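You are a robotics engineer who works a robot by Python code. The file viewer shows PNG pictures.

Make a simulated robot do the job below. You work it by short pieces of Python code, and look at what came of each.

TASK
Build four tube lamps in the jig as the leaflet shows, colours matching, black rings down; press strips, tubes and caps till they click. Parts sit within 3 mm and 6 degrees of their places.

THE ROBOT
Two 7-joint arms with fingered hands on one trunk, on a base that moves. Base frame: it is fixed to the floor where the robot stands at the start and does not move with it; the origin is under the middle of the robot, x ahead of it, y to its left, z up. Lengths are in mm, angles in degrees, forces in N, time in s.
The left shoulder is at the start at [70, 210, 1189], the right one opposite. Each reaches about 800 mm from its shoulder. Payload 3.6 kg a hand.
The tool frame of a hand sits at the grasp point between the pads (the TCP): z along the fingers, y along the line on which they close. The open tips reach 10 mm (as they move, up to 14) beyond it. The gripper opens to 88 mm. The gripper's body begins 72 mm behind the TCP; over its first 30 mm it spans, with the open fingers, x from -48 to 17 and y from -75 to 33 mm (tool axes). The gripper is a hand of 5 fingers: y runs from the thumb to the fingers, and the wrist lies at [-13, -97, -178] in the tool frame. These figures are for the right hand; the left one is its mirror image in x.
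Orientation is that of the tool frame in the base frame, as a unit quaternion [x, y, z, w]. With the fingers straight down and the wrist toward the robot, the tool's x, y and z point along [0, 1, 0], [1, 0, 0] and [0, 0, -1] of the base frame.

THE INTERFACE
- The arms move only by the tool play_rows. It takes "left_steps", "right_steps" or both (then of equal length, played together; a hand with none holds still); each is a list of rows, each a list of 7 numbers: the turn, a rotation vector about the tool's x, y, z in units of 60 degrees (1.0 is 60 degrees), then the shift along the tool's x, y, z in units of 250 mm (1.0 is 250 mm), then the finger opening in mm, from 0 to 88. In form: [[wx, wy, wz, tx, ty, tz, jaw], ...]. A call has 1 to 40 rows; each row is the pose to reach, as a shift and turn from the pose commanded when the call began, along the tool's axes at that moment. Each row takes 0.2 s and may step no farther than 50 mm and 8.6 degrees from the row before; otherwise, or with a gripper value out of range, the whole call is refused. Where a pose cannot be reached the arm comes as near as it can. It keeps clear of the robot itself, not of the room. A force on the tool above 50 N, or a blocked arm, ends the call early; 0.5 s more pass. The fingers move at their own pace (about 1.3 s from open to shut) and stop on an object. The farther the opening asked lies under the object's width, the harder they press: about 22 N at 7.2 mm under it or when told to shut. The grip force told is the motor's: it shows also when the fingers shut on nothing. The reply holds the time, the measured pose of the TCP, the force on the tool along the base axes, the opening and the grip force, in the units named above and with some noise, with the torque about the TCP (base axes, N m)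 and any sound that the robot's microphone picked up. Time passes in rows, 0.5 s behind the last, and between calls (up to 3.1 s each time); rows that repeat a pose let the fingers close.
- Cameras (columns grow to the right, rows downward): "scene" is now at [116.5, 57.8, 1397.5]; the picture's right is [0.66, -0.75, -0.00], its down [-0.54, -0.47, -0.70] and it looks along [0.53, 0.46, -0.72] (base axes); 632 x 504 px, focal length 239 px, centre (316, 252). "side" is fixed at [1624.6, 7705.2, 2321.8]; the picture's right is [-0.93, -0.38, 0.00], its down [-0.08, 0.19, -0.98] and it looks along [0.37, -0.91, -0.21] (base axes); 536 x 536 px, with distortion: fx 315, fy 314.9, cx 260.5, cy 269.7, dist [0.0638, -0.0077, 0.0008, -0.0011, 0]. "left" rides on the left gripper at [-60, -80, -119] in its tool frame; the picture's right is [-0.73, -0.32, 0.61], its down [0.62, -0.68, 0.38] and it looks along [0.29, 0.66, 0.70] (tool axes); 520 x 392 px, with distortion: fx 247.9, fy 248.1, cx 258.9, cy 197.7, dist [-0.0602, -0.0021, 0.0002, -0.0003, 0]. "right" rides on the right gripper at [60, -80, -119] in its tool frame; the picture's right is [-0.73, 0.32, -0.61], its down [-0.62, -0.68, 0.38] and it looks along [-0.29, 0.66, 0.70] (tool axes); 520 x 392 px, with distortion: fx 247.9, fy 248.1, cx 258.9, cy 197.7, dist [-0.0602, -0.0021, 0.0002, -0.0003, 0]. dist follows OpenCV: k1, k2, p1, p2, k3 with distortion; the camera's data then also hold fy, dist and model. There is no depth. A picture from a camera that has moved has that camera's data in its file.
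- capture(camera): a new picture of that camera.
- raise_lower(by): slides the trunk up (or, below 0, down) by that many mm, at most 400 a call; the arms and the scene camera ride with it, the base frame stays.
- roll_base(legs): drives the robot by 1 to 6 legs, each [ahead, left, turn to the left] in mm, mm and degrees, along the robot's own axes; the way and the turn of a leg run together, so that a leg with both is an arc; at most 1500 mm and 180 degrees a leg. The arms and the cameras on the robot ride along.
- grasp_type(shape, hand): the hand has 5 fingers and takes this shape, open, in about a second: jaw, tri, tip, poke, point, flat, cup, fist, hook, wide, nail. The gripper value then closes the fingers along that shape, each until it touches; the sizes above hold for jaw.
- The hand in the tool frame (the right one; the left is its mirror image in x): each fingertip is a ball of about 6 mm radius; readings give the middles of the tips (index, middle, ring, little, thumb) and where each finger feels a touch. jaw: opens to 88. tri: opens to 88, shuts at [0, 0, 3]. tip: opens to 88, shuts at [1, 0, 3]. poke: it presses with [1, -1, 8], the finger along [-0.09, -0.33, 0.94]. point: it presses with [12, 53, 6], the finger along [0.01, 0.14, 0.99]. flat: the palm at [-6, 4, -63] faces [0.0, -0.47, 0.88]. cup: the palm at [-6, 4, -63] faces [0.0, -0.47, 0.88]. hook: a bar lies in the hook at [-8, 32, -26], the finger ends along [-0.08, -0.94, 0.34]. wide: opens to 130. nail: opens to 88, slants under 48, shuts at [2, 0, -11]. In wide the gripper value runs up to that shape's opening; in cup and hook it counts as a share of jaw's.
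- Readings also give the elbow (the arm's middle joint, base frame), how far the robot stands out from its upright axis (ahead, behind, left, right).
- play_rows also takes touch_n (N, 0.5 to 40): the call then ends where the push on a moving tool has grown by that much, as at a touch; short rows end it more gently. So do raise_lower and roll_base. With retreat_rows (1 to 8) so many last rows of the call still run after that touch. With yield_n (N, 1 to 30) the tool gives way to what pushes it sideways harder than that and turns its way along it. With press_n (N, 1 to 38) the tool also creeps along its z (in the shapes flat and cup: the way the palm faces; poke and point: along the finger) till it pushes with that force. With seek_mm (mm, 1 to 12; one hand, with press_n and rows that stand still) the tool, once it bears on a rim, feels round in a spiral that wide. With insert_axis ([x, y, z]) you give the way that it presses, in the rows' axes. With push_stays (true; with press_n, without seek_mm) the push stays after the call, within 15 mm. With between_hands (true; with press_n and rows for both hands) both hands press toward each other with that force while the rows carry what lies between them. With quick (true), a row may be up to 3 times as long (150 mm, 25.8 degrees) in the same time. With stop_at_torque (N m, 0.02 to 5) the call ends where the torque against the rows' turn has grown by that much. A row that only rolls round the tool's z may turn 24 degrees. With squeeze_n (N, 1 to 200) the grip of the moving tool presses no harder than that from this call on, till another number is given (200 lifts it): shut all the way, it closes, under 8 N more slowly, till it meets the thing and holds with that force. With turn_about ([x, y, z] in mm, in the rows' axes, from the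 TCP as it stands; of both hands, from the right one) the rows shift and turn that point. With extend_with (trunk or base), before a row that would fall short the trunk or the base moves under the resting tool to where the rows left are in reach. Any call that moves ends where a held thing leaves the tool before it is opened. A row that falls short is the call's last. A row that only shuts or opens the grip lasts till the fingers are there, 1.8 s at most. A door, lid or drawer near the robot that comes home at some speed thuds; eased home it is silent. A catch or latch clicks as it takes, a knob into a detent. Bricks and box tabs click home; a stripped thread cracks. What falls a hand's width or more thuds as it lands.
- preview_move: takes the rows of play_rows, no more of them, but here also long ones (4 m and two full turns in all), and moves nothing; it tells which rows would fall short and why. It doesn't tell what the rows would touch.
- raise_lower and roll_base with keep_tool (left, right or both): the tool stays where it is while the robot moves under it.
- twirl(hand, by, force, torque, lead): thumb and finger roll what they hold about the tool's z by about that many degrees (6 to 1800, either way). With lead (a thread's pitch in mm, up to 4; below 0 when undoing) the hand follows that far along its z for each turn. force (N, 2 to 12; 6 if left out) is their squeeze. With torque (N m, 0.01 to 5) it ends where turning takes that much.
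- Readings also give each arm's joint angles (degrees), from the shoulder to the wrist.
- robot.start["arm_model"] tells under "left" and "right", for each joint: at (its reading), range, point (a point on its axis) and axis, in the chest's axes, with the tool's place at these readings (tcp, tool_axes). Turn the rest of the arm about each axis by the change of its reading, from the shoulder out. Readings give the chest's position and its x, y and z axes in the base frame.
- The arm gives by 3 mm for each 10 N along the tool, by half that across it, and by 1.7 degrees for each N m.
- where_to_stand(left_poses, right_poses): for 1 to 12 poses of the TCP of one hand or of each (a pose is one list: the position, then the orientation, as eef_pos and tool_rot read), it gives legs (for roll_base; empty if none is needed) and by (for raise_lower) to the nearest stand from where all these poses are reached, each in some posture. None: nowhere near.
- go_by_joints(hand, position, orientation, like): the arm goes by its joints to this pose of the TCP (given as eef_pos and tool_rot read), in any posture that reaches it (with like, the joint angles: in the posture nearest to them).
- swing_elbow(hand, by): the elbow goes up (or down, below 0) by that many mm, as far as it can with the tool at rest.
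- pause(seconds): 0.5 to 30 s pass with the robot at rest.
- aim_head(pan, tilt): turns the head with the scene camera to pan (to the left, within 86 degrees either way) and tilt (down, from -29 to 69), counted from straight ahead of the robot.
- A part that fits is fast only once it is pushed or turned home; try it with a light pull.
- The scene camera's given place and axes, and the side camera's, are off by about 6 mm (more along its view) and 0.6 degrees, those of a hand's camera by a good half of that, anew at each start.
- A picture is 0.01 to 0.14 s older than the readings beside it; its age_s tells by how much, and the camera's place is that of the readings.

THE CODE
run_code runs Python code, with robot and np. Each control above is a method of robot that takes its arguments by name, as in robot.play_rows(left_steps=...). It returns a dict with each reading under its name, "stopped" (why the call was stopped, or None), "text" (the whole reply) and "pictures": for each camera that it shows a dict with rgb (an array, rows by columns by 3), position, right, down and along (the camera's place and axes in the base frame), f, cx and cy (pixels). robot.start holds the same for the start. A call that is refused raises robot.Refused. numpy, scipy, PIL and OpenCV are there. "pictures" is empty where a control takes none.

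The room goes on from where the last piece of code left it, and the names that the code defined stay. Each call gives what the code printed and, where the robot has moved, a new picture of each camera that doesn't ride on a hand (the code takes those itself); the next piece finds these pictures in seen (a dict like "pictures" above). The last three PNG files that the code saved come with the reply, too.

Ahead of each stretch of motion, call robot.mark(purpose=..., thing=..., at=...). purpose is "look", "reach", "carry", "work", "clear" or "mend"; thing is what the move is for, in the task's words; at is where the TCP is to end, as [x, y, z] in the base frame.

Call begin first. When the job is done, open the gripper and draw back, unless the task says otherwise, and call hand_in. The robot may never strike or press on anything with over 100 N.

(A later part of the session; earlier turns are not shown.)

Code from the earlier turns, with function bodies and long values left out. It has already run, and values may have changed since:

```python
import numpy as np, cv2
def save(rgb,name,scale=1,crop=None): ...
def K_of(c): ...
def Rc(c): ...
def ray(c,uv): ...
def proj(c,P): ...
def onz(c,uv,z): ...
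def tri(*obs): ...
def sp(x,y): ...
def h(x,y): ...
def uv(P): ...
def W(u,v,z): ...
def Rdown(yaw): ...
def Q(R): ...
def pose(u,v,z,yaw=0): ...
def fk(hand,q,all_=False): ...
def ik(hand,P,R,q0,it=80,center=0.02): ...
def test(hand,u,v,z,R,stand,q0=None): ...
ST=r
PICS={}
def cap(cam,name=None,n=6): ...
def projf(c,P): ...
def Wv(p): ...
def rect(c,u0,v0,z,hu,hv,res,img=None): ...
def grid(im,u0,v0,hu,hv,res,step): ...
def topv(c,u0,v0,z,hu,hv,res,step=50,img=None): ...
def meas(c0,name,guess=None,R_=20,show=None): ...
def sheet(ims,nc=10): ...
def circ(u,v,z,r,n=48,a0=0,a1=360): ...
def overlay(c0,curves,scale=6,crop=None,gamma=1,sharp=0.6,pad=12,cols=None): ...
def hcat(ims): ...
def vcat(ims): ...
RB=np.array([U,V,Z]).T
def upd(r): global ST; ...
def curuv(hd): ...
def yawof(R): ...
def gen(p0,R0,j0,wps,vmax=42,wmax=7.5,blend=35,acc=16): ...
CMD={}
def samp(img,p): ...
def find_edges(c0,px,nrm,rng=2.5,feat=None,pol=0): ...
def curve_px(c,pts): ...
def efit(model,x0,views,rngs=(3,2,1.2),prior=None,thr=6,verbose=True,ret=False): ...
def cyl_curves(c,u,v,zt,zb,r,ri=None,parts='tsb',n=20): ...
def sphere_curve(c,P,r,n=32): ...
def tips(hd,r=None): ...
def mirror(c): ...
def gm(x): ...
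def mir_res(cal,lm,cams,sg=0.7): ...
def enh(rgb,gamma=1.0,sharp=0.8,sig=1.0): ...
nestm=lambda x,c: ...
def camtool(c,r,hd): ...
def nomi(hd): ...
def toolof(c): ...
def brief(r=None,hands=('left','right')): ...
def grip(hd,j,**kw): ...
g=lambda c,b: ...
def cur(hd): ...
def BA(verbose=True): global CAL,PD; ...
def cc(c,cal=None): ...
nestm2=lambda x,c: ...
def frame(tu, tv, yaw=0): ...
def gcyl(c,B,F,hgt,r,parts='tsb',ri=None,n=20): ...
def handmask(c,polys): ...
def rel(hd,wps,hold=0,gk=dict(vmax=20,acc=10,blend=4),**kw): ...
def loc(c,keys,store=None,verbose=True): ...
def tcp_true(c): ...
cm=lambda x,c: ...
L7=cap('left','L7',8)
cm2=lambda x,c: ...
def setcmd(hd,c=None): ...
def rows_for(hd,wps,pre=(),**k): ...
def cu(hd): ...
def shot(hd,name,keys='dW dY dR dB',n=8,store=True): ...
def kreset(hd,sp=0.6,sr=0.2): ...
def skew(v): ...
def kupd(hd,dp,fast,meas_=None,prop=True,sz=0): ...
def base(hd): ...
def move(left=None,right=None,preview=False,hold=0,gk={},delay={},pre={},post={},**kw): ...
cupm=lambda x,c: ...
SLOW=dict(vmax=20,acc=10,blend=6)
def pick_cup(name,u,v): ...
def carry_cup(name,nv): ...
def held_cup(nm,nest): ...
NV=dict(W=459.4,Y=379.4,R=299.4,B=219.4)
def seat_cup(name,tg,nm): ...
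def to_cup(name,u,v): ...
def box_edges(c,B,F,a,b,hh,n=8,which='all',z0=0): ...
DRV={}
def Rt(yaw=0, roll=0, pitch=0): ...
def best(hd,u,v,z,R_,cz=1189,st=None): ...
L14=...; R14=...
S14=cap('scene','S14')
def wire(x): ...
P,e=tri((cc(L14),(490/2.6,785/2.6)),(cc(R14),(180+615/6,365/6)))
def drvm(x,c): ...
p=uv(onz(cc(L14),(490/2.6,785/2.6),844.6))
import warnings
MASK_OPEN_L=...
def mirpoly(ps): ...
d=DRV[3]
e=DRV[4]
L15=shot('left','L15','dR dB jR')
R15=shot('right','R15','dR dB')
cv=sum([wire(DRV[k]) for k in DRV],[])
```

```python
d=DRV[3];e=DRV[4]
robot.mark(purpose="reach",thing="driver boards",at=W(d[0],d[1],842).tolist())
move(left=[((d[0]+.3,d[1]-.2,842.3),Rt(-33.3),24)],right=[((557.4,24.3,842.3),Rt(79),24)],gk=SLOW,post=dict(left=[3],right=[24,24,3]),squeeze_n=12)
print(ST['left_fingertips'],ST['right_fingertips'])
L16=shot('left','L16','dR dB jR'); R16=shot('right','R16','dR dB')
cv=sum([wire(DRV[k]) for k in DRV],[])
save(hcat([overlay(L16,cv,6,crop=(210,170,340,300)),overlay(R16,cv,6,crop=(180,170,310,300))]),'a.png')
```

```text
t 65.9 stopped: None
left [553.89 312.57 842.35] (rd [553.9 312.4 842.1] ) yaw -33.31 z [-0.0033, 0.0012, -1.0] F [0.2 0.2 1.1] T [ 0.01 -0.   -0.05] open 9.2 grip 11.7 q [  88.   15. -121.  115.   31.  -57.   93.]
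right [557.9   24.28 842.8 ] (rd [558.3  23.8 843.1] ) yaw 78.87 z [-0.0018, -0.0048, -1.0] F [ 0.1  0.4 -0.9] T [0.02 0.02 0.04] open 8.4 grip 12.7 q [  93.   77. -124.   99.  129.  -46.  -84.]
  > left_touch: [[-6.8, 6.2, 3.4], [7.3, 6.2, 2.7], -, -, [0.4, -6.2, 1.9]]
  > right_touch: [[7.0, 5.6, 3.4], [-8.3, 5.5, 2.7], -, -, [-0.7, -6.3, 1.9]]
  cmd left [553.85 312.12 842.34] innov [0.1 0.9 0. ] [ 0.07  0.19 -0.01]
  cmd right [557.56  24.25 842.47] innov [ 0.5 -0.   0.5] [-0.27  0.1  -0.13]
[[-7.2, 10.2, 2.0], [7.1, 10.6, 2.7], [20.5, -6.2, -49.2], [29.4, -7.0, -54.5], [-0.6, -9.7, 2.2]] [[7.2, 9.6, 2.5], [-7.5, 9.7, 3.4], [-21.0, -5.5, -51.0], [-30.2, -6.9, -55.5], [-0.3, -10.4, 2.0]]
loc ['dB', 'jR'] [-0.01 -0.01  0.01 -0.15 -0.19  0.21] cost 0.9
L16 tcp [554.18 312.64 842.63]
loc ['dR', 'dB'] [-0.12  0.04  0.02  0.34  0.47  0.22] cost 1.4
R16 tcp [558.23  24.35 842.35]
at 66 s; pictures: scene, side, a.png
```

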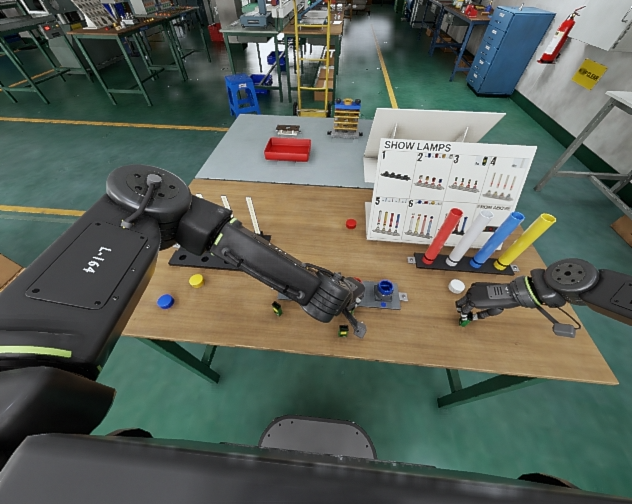

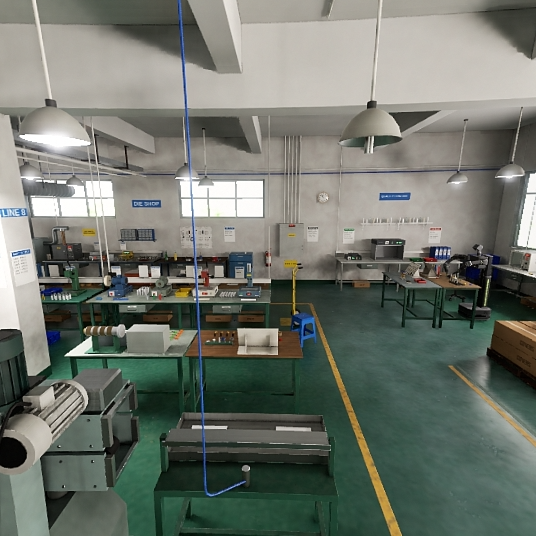

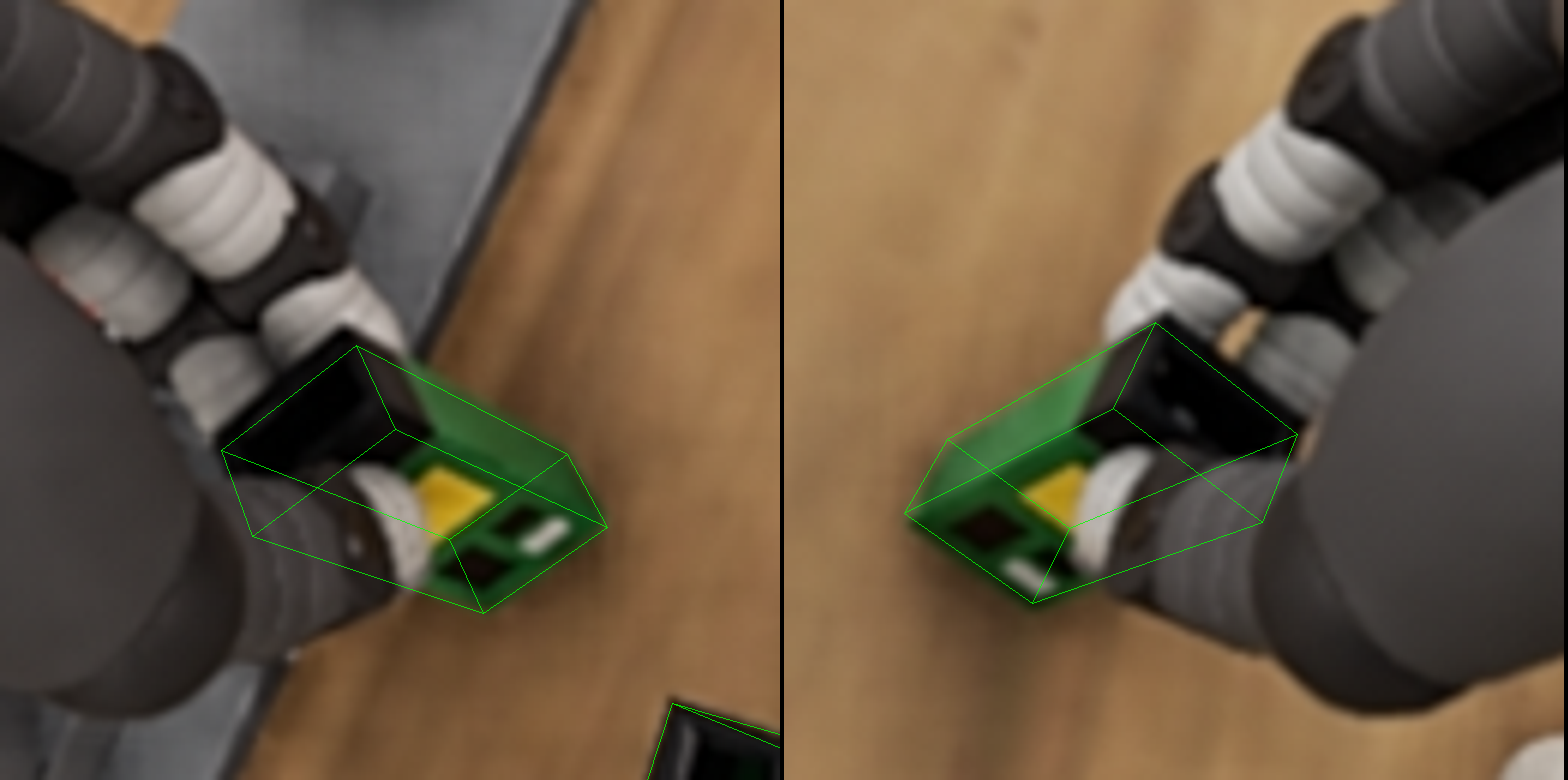

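```python
pl=cu('left');pr=cu('right')
robot.mark(purpose="carry",thing="driver boards",at=W(618.3,459.4,900).tolist())
mv=dict(left=[((pl[0],pl[1],914),Rt(-33.3),None),((618.3,459.4,914),Rt(0),None),((618.3,459.4,900),Rt(0),None)],
        right=[((pr[0],pr[1],914),Rt(79),None),((618.3,219.4,914),Rt(0),None),((618.3,219.4,900),Rt(0),None)],gk=dict(blend=[22,12],acc=13))
r=move(**mv,preview=True)
if 'every row is in reach' in r['text']:
    move(**mv)
    L17=shot('left','L17'); R17=shot('right','R17')
    save(hcat([enh(L17['rgb']),enh(R17['rgb'])]),'a.png',1.7)
    save(hcat([enh(L17['rgb'],.7)[170:320,210:360],enh(R17['rgb'],.7)[170:320,160:310]]),'b.png',5.5)
```

```text
15 rows; every row is in reach
left 
t 70.3 stopped: None
left [618.51 458.63 901.27] (rd [618.5 458.3 901. ] ) yaw -0.38 z [0.0001, -0.0015, -1.0] F [ 0.5  0.5 -1.1] T [0.   0.01 0.  ] open 9.1 grip 11.9 q [  97.   35. -120.  122.   40.  -68.  103.]
right [617.97 219.55 899.72] (rd [618.2 218.9 899.4] ) yaw 0.11 z [0.0011, -0.0029, -1.0] F [ 0.5 -1.2  0.5] T [ 0.01 -0.01  0.03] open 8.4 grip 11.9 q [  88.   49. -110.  126.   37.  -70.   92.]
  > left_touch: [[-7.5, 6.3, 3.2], [7.1, 6.9, 3.4], -, -, [-0.5, -6.6, 1.7]]
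  > right_touch: [[7.4, 5.7, 3.4], [-8.0, 5.8, 3.4], -, -, [-0.3, -5.7, 2.0]]
  cmd left [618.46 459.25 900.18] innov [ 0.2 -0.8  1.3] [-0.09 -0.01 -0.38]
  cmd right [618.2  219.45 899.9 ] innov [-0.3  0.1 -0.3] [-0.17 -0.06  0.11]
loc ['dW', 'dY'] [ 0.02  0.01 -0.03  0.39 -0.05  0.59] cost 1.1
L17 tcp [618.79 458.72 900.91]
loc ['dR', 'dB'] [ 0.07  0.06 -0.06  0.44 -0.09  1.09] cost 2.8
R17 tcp [618.84 219.55 899.76]
at 70 s; pictures: scene, side, a.png, b.png
```

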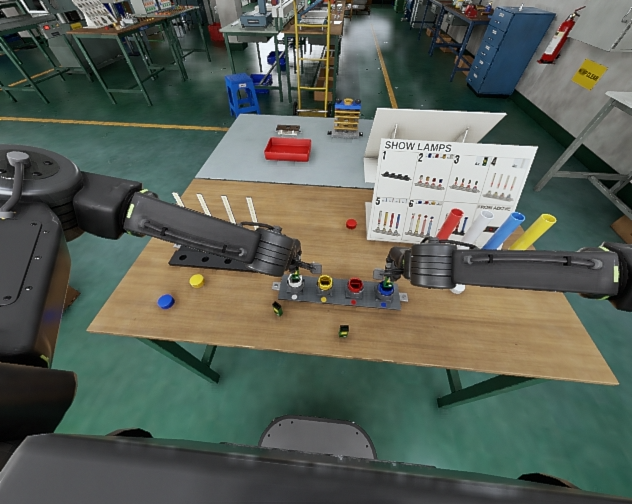

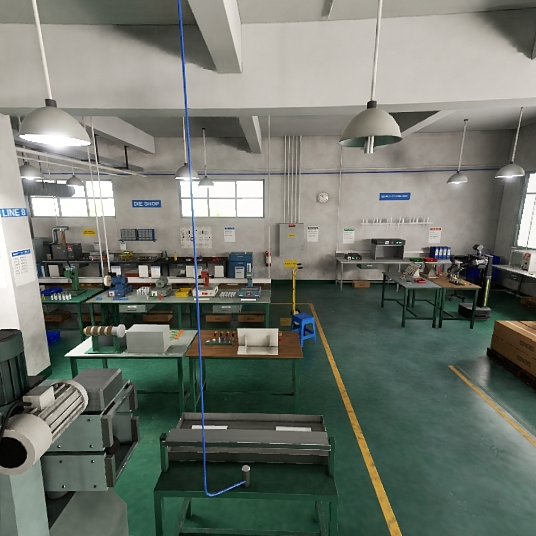

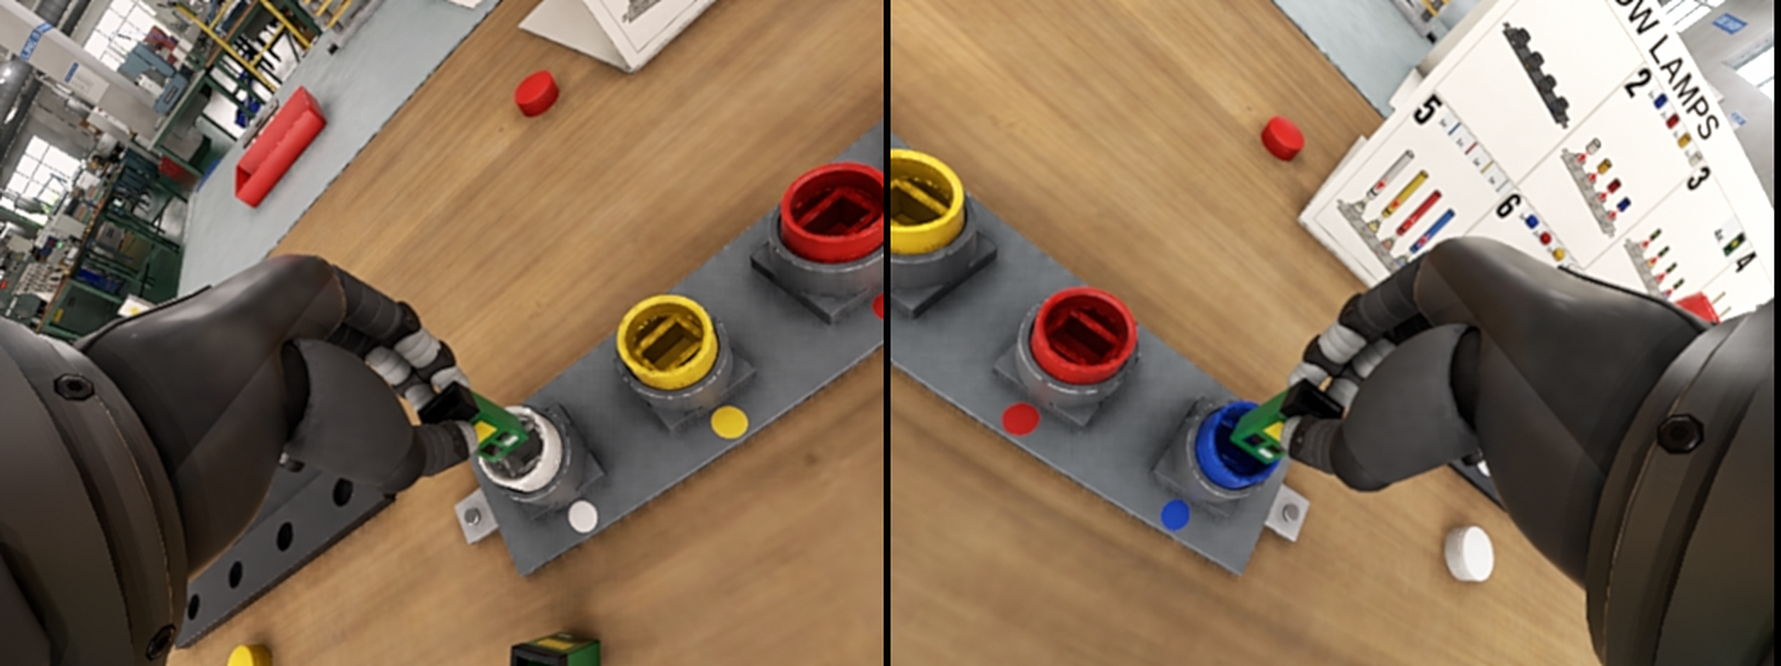

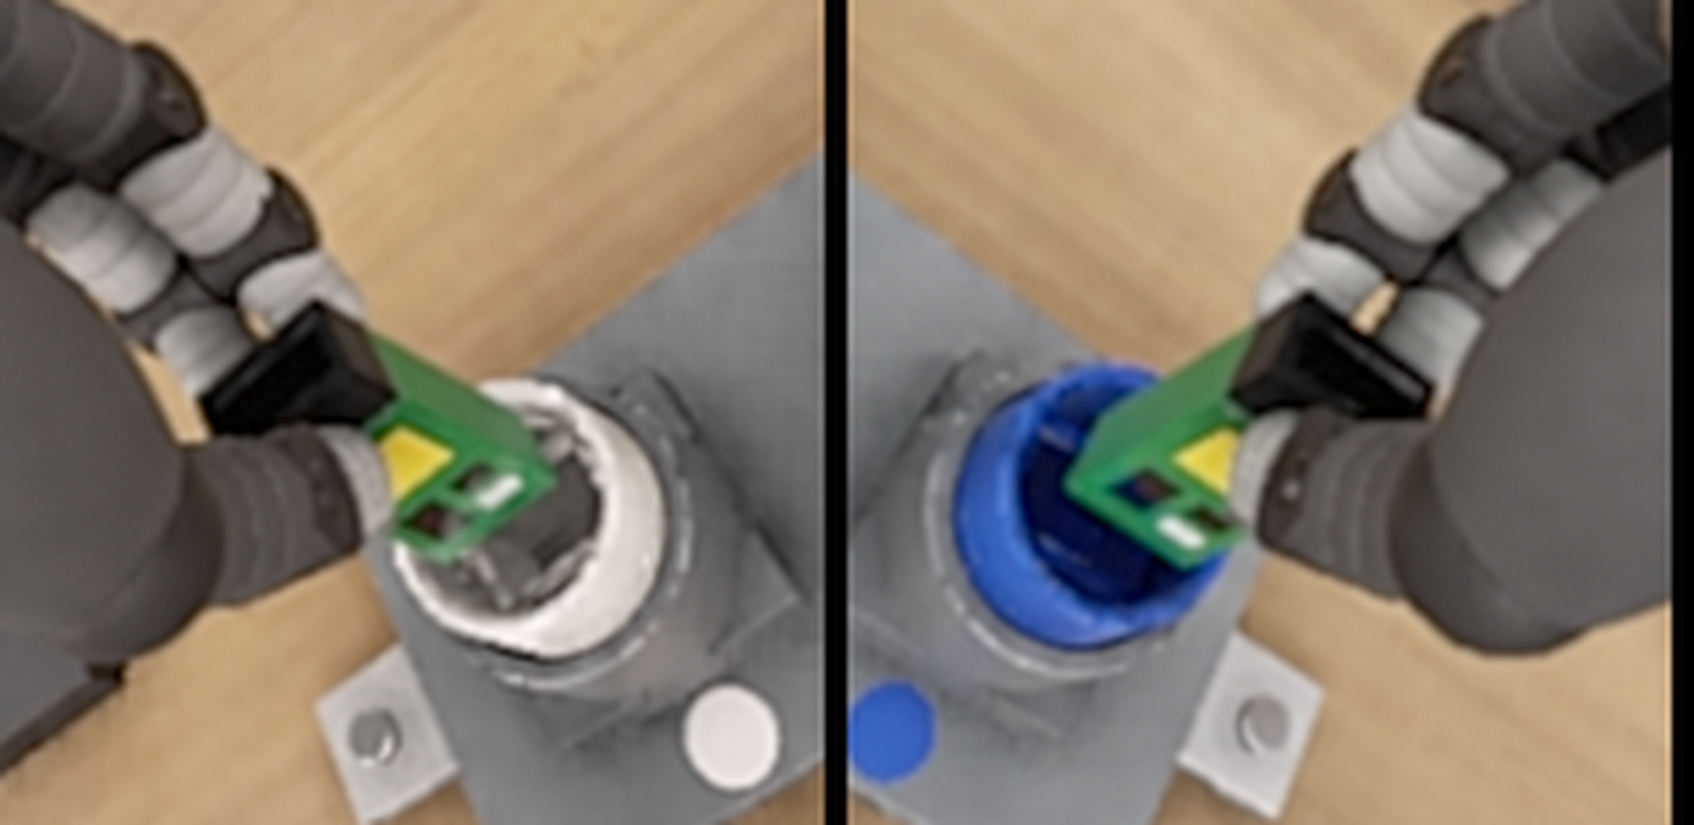

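```python
green=lambda im: im[...,1]-np.maximum(im[...,0],im[...,2])
def seg(p,q,n=8,a=.12,b=.88): t=np.linspace(a,b,n)[:,None]; return np.array(p,float)*(1-t)+np.array(q,float)*t
def heldm(x,c):
    s=-1 if c['cam']=='left' else 1   # side of the camera in v
    F=frame(x[3],x[4],x[5]); a,b,H=5.55,9.8,46.3; G={'feat':green,'thr':3}
    L_=[(seg([-a,s*b,0],[-a,-s*b,0],10),G),(seg([-a,s*b,0],[a,s*b,0],6),G),(seg([a,s*b,0],[a,s*b,34],12),G),(seg([-a,-s*b,0],[-a,-s*b,10],4),G),
        (seg([a,s*b,H],[a,-s*b,H],10),{'feat':lambda im:im.mean(-1)}),(seg([a,s*b,38],[a,s*b,H],4),{'feat':lambda im:im.mean(-1)}),(seg([a,s*b,36.3],[-a,s*b,36.3],0+4),dict(G,w=0.01))]
    return [(p@F.T+x[:3],o) for p,o in L_]
def held_drv(c,nest):
    t,R_=tcp_true(c); x0=[t[0],t[1],t[2]-44,0,0,yawof(RB@R_)]
    x=efit(heldm,x0,[c],prior=[3,3,.5,4,3,2],rngs=(2.5,1.5,1))
    F=frame(x[3],x[4],x[5]); print('bottom-tcp',x[:3]-t,'top-tcp',x[:3]+F@[0,0,46.3]-t,'cmd',cu(c['cam']))
    return x,overlay(c,[p for p,o in heldm(x,cc(c))],9,pad=14,gamma=.7)
xl,a=held_drv(L17,0);xr,b=held_drv(R17,0);save(hcat([a,b]),'a.png')
rimm=lambda x,c:[(circ(x[0],x[1],x[2],14.9,36,0,350),{'thr':4})]+cyl_curves(c,x[0],x[1],x[2],837,18.2,parts='ts')
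for k in'YR': print(k,efit(rimm,[618.4,NV[k],849.5],[L17,R17],rngs=(2,1.2)))
save(hcat([topv(c,618.4,NV[k],838.5,20,20,0.1,5,img=enh(c['rgb'],0.7,0.6)) for c,k in((L17,'Y'),(R17,'R'),(L17,'W'),(R17,'B'))]),'b.png')
```

```text
fit [618.53 457.36 856.51  -0.42  -1.68   1.48] sd [0.43 0.31 0.97 0.5  0.31 1.22] n 50 med px 0.16
bottom-tcp [ -0.26  -1.36 -44.39] top-tcp [-0.6  -2.72  1.89] cmd [618.46 459.25 900.18]
fit [616.44 219.56 855.94   5.63  -0.61   2.44] sd [0.25 0.21 0.57 0.34 0.26 0.76] n 55 med px 0.14
bottom-tcp [ -2.4    0.01 -43.82] top-tcp [ 2.15 -0.48  2.25] cmd [618.2  219.45 899.9 ]
fit [618.71 378.91 848.9 ] sd [0.09 0.04 0.16] n 114 med px 0.21
Y [618.71 378.91 848.9 ]
fit [618.46 298.95 848.85] sd [0.07 0.04 0.1 ] n 127 med px 0.24
R [618.46 298.95 848.85]
at 70 s; pictures: a.png, b.png
```

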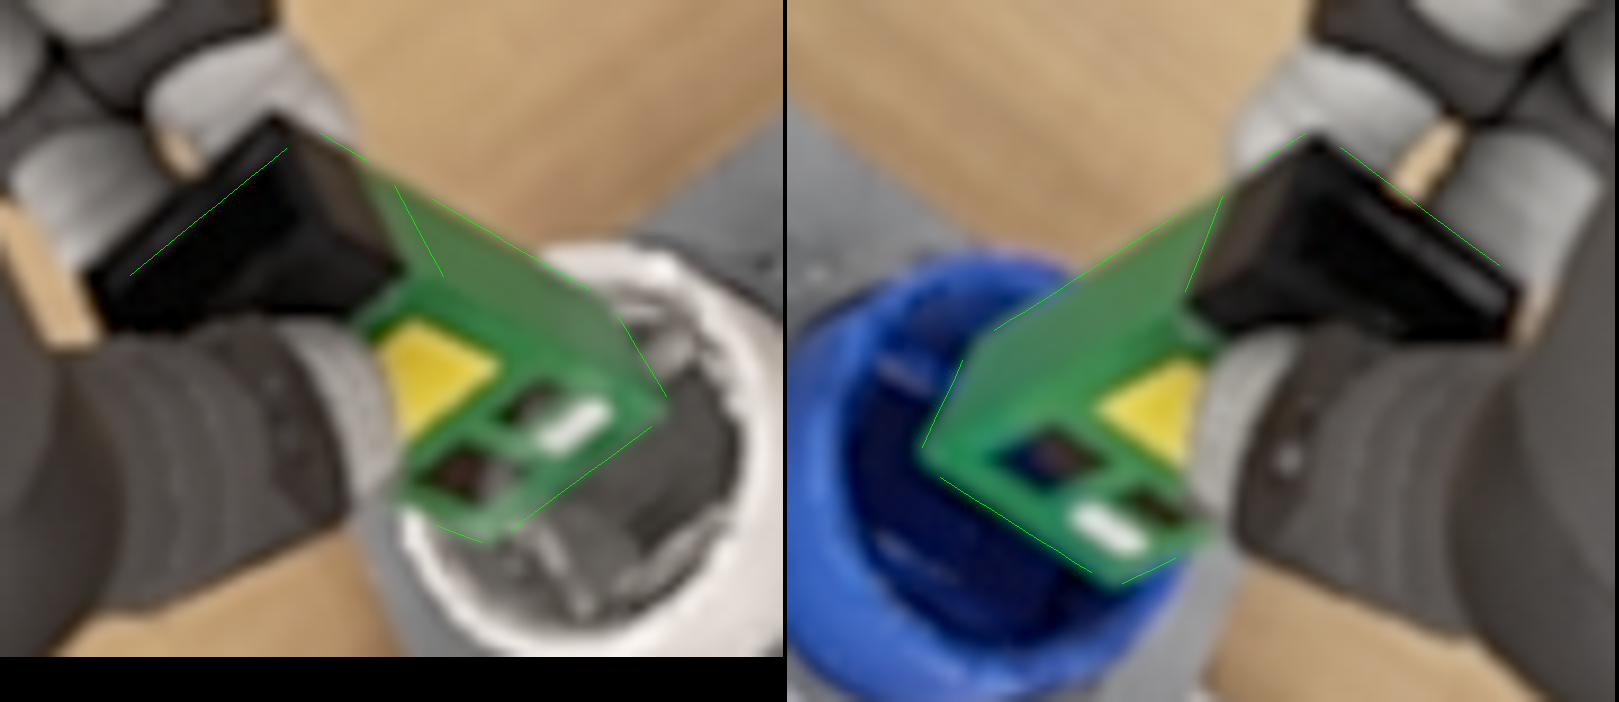

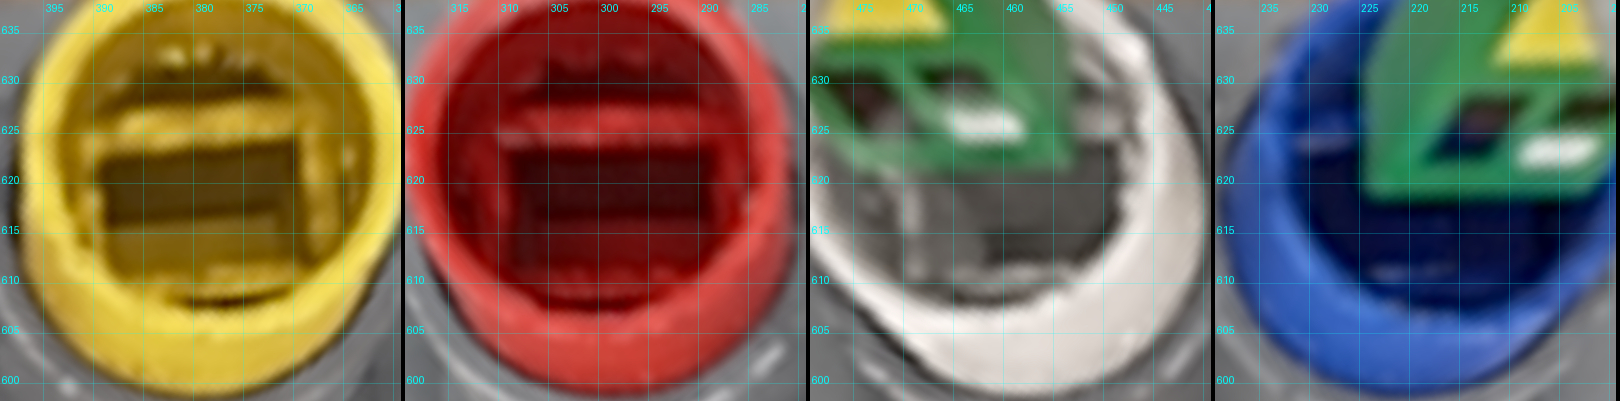

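```python
def held_drv(c,t0=4):
    t,R_=tcp_true(c); pit=np.degrees(np.arcsin(-R_[0,2])); B=t+R_@[0,-44*np.sin(np.radians(t0))+1.6,44]
    x0=[*B,t0+pit,0,yawof(RB@R_)]
    x=efit(heldm,x0,[c],prior=[3,3,.4,4,3,1.5],rngs=(3.5,2,1.5,1))
    F=frame(x[3],x[4],x[5]); print('bottom-tcp',x[:3]-t,'top-tcp',x[:3]+F@[0,0,46.3]-t,'cmd',cu(c['cam']))
    return x,overlay(c,[p for p,o in heldm(x,cc(c))],9,pad=14,gamma=.7)
xl,a=held_drv(L17);xr,b=held_drv(R17);save(hcat([a,b]),'a.png')
S17=cap('scene','S17',12)
save(vcat([hcat([topv(c,618.4,NV[k],838.5,20,20,0.1,5,img=enh(c['rgb'],g,0.8)) for c,k,g in l]) for l in(((L9:=PICS['L9'],'W',1.2),(L17,'W',1.2),(L7,'W',1.2),(R17,'Y',.8)),((L17,'R',.6),(R17,'B',.4),(L15,'B',.5),(L15,'Y',.8)))]),'b.png')
```

```text
Traceback (most recent call last):
  File "code45", line 10
SyntaxError: assignment expression cannot be used in a comprehension iterable expression
at 70 s; pictures: none, as the robot has not moved
```

```python
def held_drv(c,t0=4):
    t,R_=tcp_true(c); pit=np.degrees(np.arcsin(-R_[0,2])); B=t+R_@[0,-44*np.sin(np.radians(t0))+1.6,44]
    x0=[*B,t0+pit,0,yawof(RB@R_)]
    x=efit(heldm,x0,[c],prior=[3,3,.4,4,3,1.5],rngs=(3.5,2,1.5,1))
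    F=frame(x[3],x[4],x[5]); print('bottom-tcp',x[:3]-t,'top-tcp',x[:3]+F@[0,0,46.3]-t,'cmd',cu(c['cam']))
    return x,overlay(c,[p for p,o in heldm(x,cc(c))],9,pad=14,gamma=.7)
xl,a=held_drv(L17);xr,b=held_drv(R17);save(hcat([a,b]),'a.png')
L9=PICS['L9']
lst=(((L9,'W',1.2),(L17,'W',1.2),(L7,'W',1.2),(R17,'Y',.8)),((L17,'R',.6),(R17,'B',.4),(L15,'B',.5),(L15,'Y',.8)))
save(vcat([hcat([topv(c,618.4,NV[k],838.5,20,20,0.1,5,img=enh(c['rgb'],g,0.8)) for c,k,g in l]) for l in lst]),'b.png')
```

```text
fit [618.02 457.13 856.75   5.03   1.11   0.13] sd [0.23 0.18 0.47 0.34 0.28 0.79] n 55 med px 0.10
bottom-tcp [ -0.78  -1.59 -44.16] top-tcp [ 3.29 -0.69  1.96] cmd [618.46 459.25 900.18]
fit [616.44 219.51 855.89   5.71  -0.63   2.52] sd [0.2  0.18 0.45 0.28 0.25 0.67] n 55 med px 0.11
bottom-tcp [ -2.4   -0.04 -43.87] top-tcp [ 2.21 -0.55  2.2 ] cmd [618.2  219.45 899.9 ]
at 70 s; pictures: a.png, b.png
```

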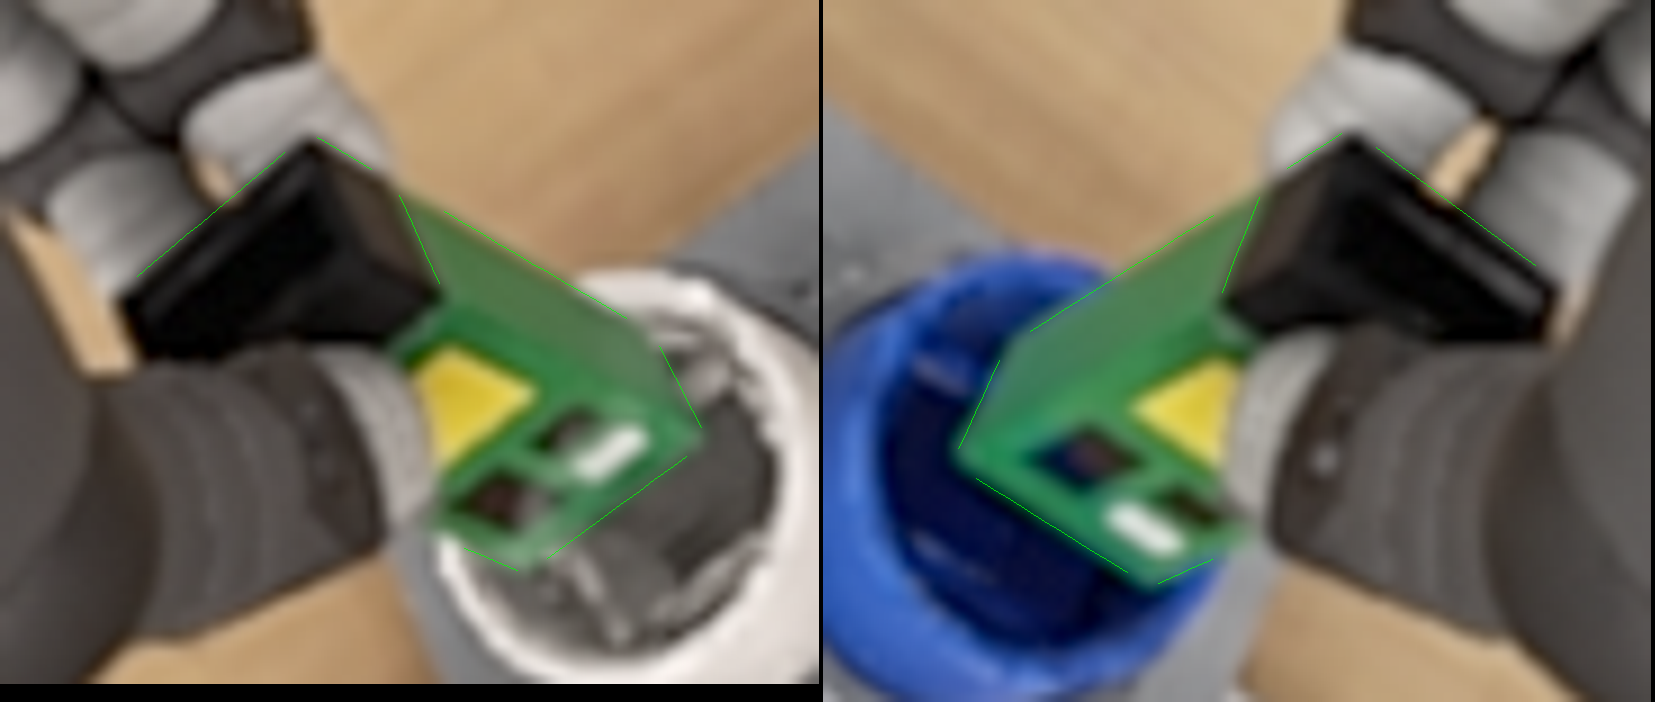

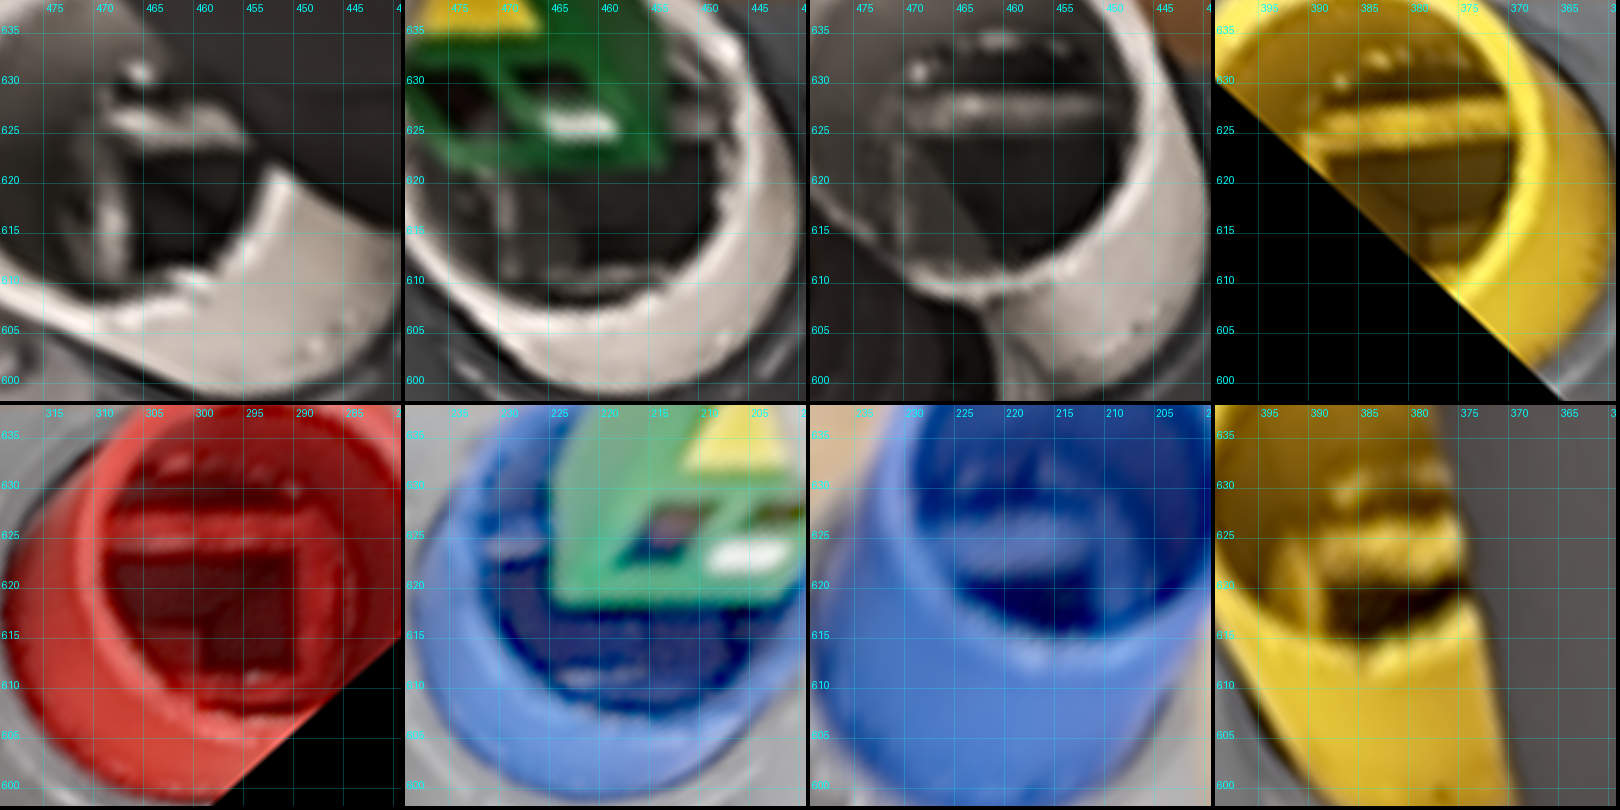

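```python
def align(c,x,target,k=0.9,yaw=1.5,ky=1.0):
    """tool pose (table coords pos, world R) that puts the held part's bottom at target, upright"""
    t,R_=tcp_true(c); hd=c['cam']
    F=frame(x[3],x[4],x[5]); Fn=frame(x[3]*(1-k),x[4]*(1-k),x[5]+ky*(yaw-x[5])); dR=Fn@F.T
    p=np.array(target,float)+dR@(t-x[:3]); p=p-0.4*(t-cu(hd))*[1,1,0]
    return p,RB@dR@R_
def lower(hd,p,R_,zend,touch=4,vmax=5,**kw):
    return move(**{hd:[(p,R_,None),((p[0],p[1],zend),R_,None)]},gk=dict(vmax=vmax,wmax=2.5,acc=5,blend=2),touch_n=touch,**kw)
p,R_=align(L17,xl,(618.5,459.0,846)); print(p)
robot.mark(purpose="carry",thing="driver board into the white cup",at=W(p[0],p[1],862).tolist())
lower('left',p,R_,857)
L18=shot('left','L18'); x,a=held_drv(L18); save(a,'a.png')
```

```text
[615.64 459.96 890.1 ]
t 72.9 stopped: stopped in row 9 (left hand): the force on the tool changed by as much as was asked; the commanded pose now lies on the row's line, as far along as the tool got
left [616.49 461.16 861.06] (rd [616.7 461.5 860.9] ) yaw 0.93 z [0.0777, 0.0181, -0.9968] F [-0.2  0.8  1.5] T [ 0.05 -0.01 -0.01] open 9.1 grip 11.9 q [  91.   33. -123.  121.   28.  -72.  111.]
  > left_touch: [[-6.8, 6.5, 2.8], [7.6, 6.0, 2.2], -, -, [-0.5, -6.2, 1.9]]
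  > right_touch: [[6.8, 5.5, 2.9], [-8.1, 6.2, 2.9], -, -, [0.1, -5.7, 1.2]]
  > stopped in row 9 (left hand): the force on the tool changed by as much as was asked; the commanded pose now lies on the row's line, as far along as the tool got
  cmd left [616.04 460.48 861.05] innov [0.9 1.2 0. ] [ 0.03  0.01 -0.08]
loc ['dW', 'dY'] [-0.02  0.06 -0.05  0.55 -0.17 -0.68] cost 1.4
L18 tcp [615.66 459.96 861.24]
fit [614.55 458.26 817.27   6.82   1.85   0.9 ] sd [0.31 0.48 0.4  0.51 0.73 1.08] n 28 med px 0.09
bottom-tcp [ -1.11  -1.71 -43.97] top-tcp [ 4.39 -0.21  1.97] cmd [616.04 460.48 861.05]
at 73 s; pictures: scene, side, a.png
```

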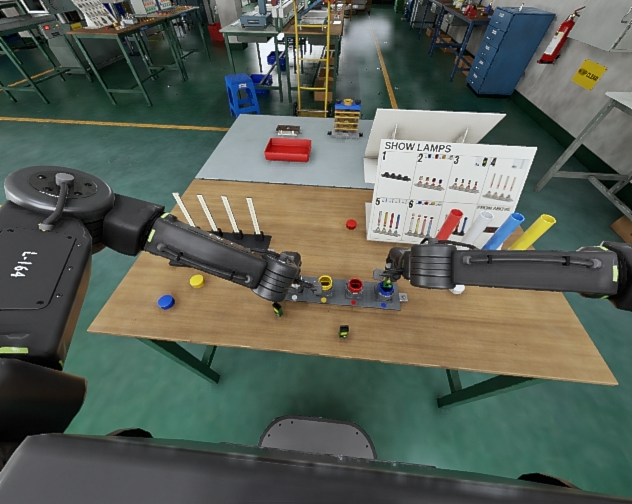

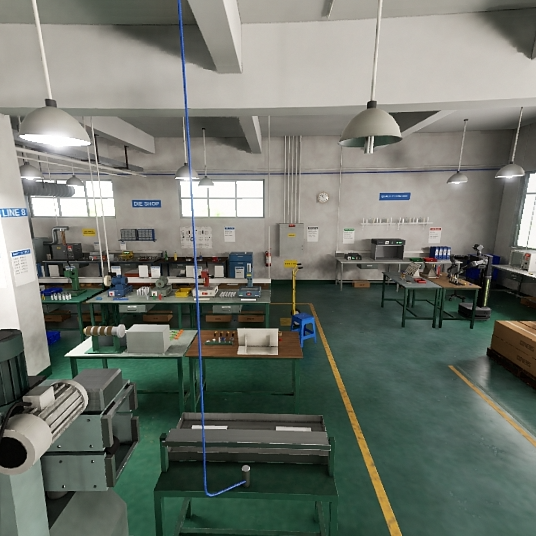

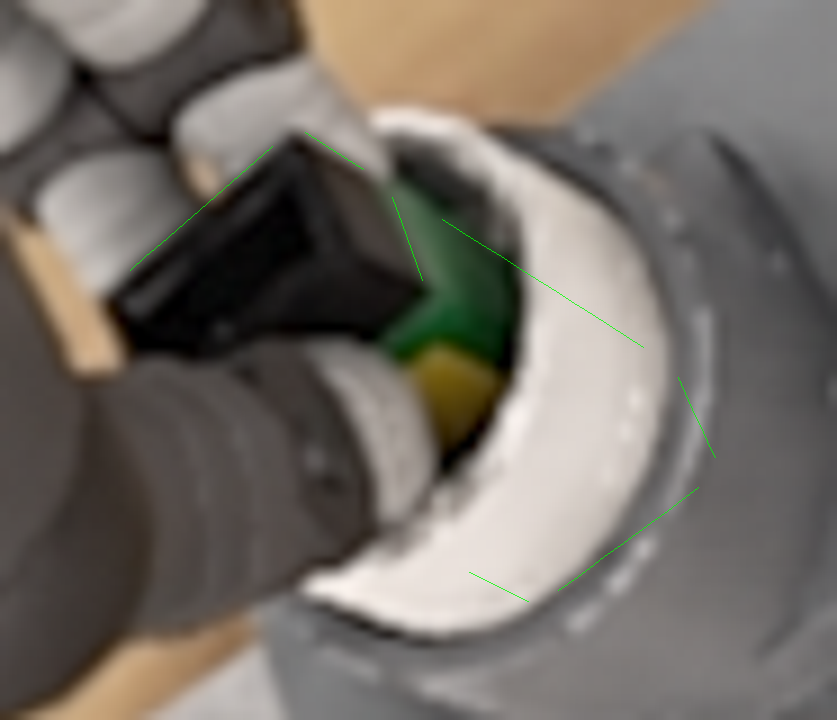

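```python
p,R_=align(R17,xr,(618.5,219.0,846),yaw=2); print(p)
robot.mark(purpose="carry",thing="driver board into the blue cup",at=W(p[0],p[1],861).tolist())
lower('right',p,R_,857)
R19=shot('right','R19'); L19=shot('left','L19')
cv=sum([wire(DRV[k]) for k in (1,2)],[])
S19=cap('scene','S19')
save(hcat([enh(R19['rgb'],.7)[170:320,160:310],]),'a.png',5)
save(overlay(S19,cv,6,crop=(250,260,420,350)),'b.png')
d=DRV[2]
for ro in(0,10,-10,20,-20): print(ro,best('right',d[0],d[1],843,Rt(d[2],ro)),best('right',d[0],d[1],900,Rt(d[2],ro)))
for pi in(5,-5): print(pi,best('right',d[0],d[1],843,Rt(d[2],0,pi)))
```

```text
[616.71 219.46 889.91]
t 75.5 stopped: stopped in row 9 (right hand): the force on the tool changed by as much as was asked; the commanded pose now lies on the row's line, as far along as the tool got
right [617.59 219.67 861.77] (rd [616.9 219.7 861.9] ) yaw -0.14 z [0.0905, -0.0208, -0.9957] F [ 0.1 -0.   0.9] T [ 0.02 -0.01  0.03] open 8.4 grip 12.0 q [  81.   47. -113.  124.   22.  -71.   98.]
  > left_touch: [[-7.7, 6.2, 1.9], [7.2, 5.7, 2.6], -, -, [0.5, -5.7, 2.7]]
  > right_touch: [[7.1, 6.1, 3.5], [-7.5, 5.4, 3.0], -, -, [-1.2, -6.7, 2.1]]
  > stopped in row 9 (right hand): the force on the tool changed by as much as was asked; the commanded pose now lies on the row's line, as far along as the tool got
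  cmd right [617.09 219.53 861.73] innov [ 0.9  0.2 -0. ] [-0.38  0.01  0.18]
loc ['dR', 'dB'] [-0.03 -0.05  0.02 -0.47  0.11 -0.57] cost 0.9
R19 tcp [617.55 220.12 861.52]
loc ['dW', 'dY'] [-0.01  0.06 -0.03  0.54 -0.15 -0.76] cost 1.5
L19 tcp [615.61 459.8  861.39]
0 (np.float64(0.0), -1, [92.0, 16.0, -131.0, 132.0, 29.0, -80.0, 129.0]) (np.float64(0.0), -5, [106.0, 14.0, -131.0, 138.0, 39.0, -76.0, 133.0])
10 (np.float64(0.0), -2, [71.0, 35.0, -113.0, 134.0, 16.0, -79.0, 112.0]) (np.float64(0.0), -4, [92.0, 30.0, -122.0, 140.0, 28.0, -77.0, 123.0])
-10 (np.float64(0.0), -2, [101.0, 0.0, -137.0, 128.0, 42.0, -79.0, 135.0]) (np.float64(0.0), -7, [114.0, 1.0, -134.0, 134.0, 51.0, -74.0, 135.0])
20 (np.float64(0.0), -9, [50.0, 45.0, -93.0, 135.0, 10.0, -70.0, 100.0]) (np.float64(0.0), -2, [66.0, 45.0, -99.0, 142.0, 20.0, -74.0, 106.0])
-20 (np.float64(0.0), -3, [105.0, -11.0, -139.0, 124.0, 54.0, -78.0, 133.0]) (np.float64(0.0), -7, [117.0, -10.0, -134.0, 130.0, 62.0, -74.0, 131.0])
5 (np.float64(0.0), -5, [91.0, 19.0, -128.0, 130.0, 34.0, -76.0, 123.0])
-5 (np.float64(0.0), -5, [-21.0, -11.0, -30.0, 133.0, -28.0, -76.0, 8.0])
at 76 s; pictures: scene, side, a.png, b.png
```

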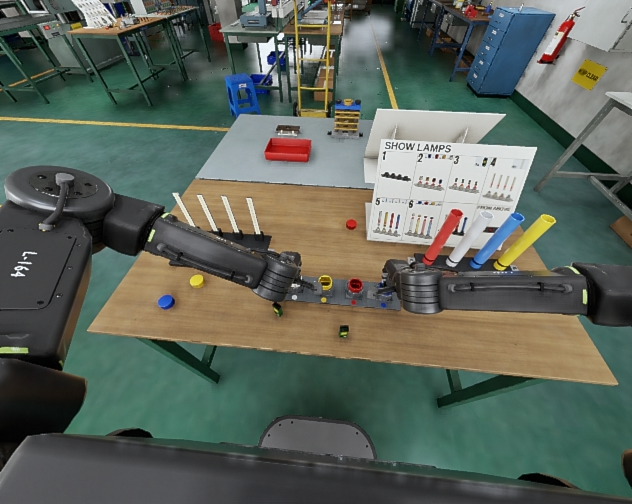

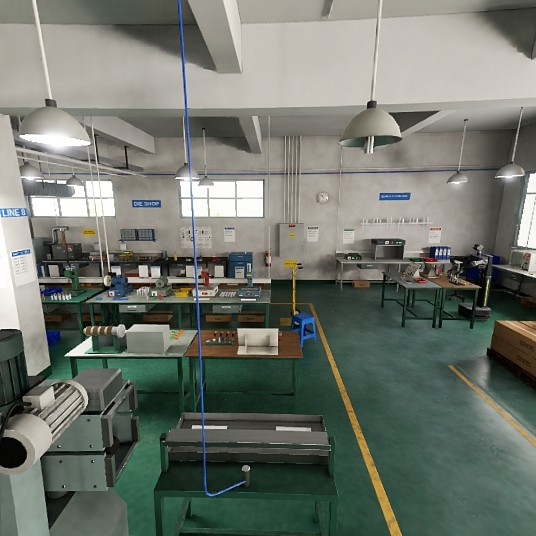

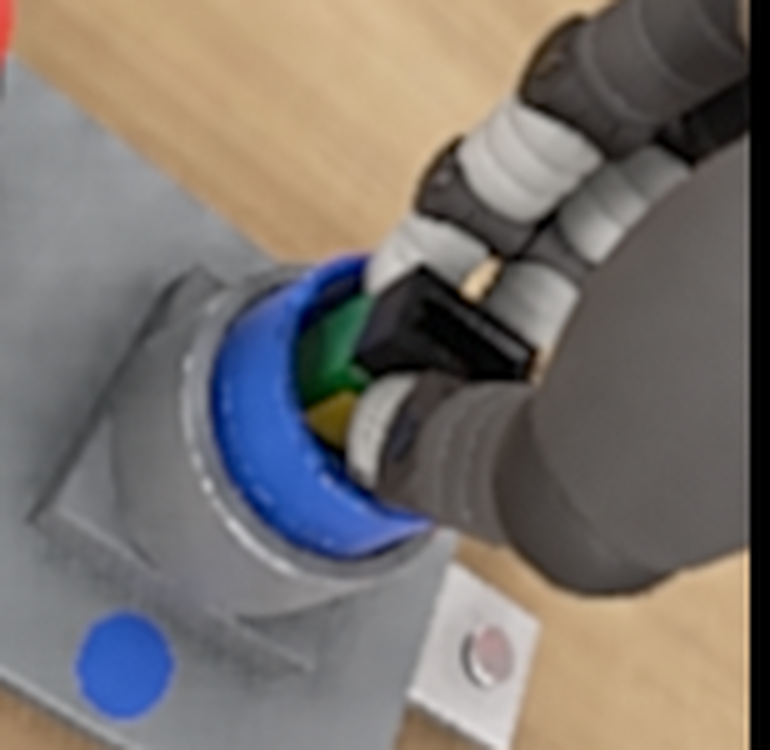

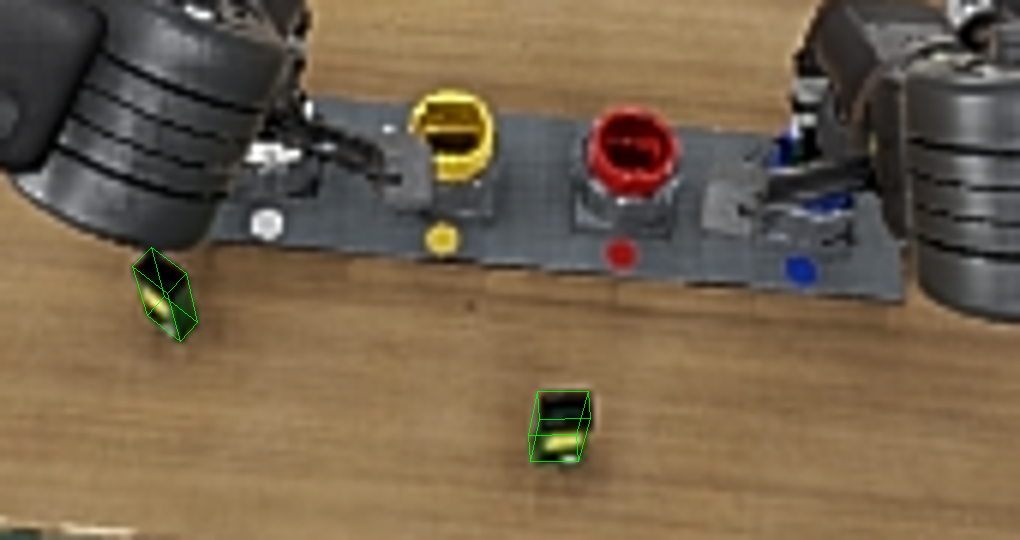

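```python
pl=cu('left');pr=cu('right'); d=DRV[1];e=DRV[2]
robot.mark(purpose="reach",thing="driver boards",at=W(d[0],d[1],864).tolist())
mv=dict(left=[((pl[0],pl[1],890),CMD['left'][1],28),((d[0],d[1],890),Rt(d[2],0,-3),28),((d[0],d[1],862),Rt(d[2],0,-3),28)],
        right=[((pr[0],pr[1],890),CMD['right'][1],28),((e[0],e[1],890),Rt(7,0,0),28),((e[0],e[1],862),Rt(7,0,0),28)],pre=dict(left=[24],right=[24]),gk=dict(blend=12,acc=13,vmax=35))
r=move(**mv,preview=True)
if 'every row is in reach' in r['text']:
    move(**mv)
    L20=shot('left','L20'); R20=shot('right','R20')
    L20['mask']=L14['mask'];R20['mask']=R14['mask']
    DRV[1]=efit(drvm,DRV[1][:3],[L20],rngs=(3,1.5,1)); DRV[2]=efit(drvm,DRV[2][:3],[R20],rngs=(3,1.5,1))
    cv=sum([wire(DRV[k]) for k in (1,2)],[])
    save(hcat([overlay(L20,cv,1.8,crop=(0,0,520,392)),overlay(R20,cv,1.8,crop=(0,0,520,392))]),'a.png')
```

```text
9 rows; every row is in reach
left 
t 79.6 stopped: None
left [538.3  492.89 862.59] (rd [538.5 492.4 862.6] ) yaw -31.96 z [0.0413, -0.0264, -0.9988] F [ 0.3 -0.  -0.4] T [-0.   -0.01  0.02] open 27.7 grip 0.1 q [  89.   56. -125.  134.   19.  -48.   78.]
right [499.54 325.6  861.15] (rd [499.5 325.8 861.6] ) yaw 7.01 z [-0.0011, -0.0039, -1.0] F [-0.2 -0.2 -0.2] T [ 0.02 -0.01 -0.01] open 26.4 grip 0.0 q [  95.   18. -131.  135.   30.  -80.  128.]
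  cmd left [540.17 493.28 862.12] innov [-2.1 -0.4  0.6] [0.08 0.18 0.01]
  cmd right [499.48 326.23 861.8 ] innov [ 0.1 -0.7 -0.8] [-0.22  0.06  0.01]
loc ['dW', 'dY', 'dR', 'dB'] [-0.23 -0.12 -0.04  0.23 -0.79  0.63] cost 59.9
L20 tcp [538.62 493.16 862.36]
loc ['dW', 'dY'] [ 0.14 -0.05 -0.01 -0.31 -1.15 -0.44] cost 3.0
R20 tcp [500.02 326.82 861.27]
fit [541.32 493.27 -29.45] sd [0.11 0.1  1.28] n 33 med px 0.27
fit [499.57 325.16   8.55] sd [0.08 0.08 0.9 ] n 35 med px 0.19
at 80 s; pictures: scene, side, a.png
```

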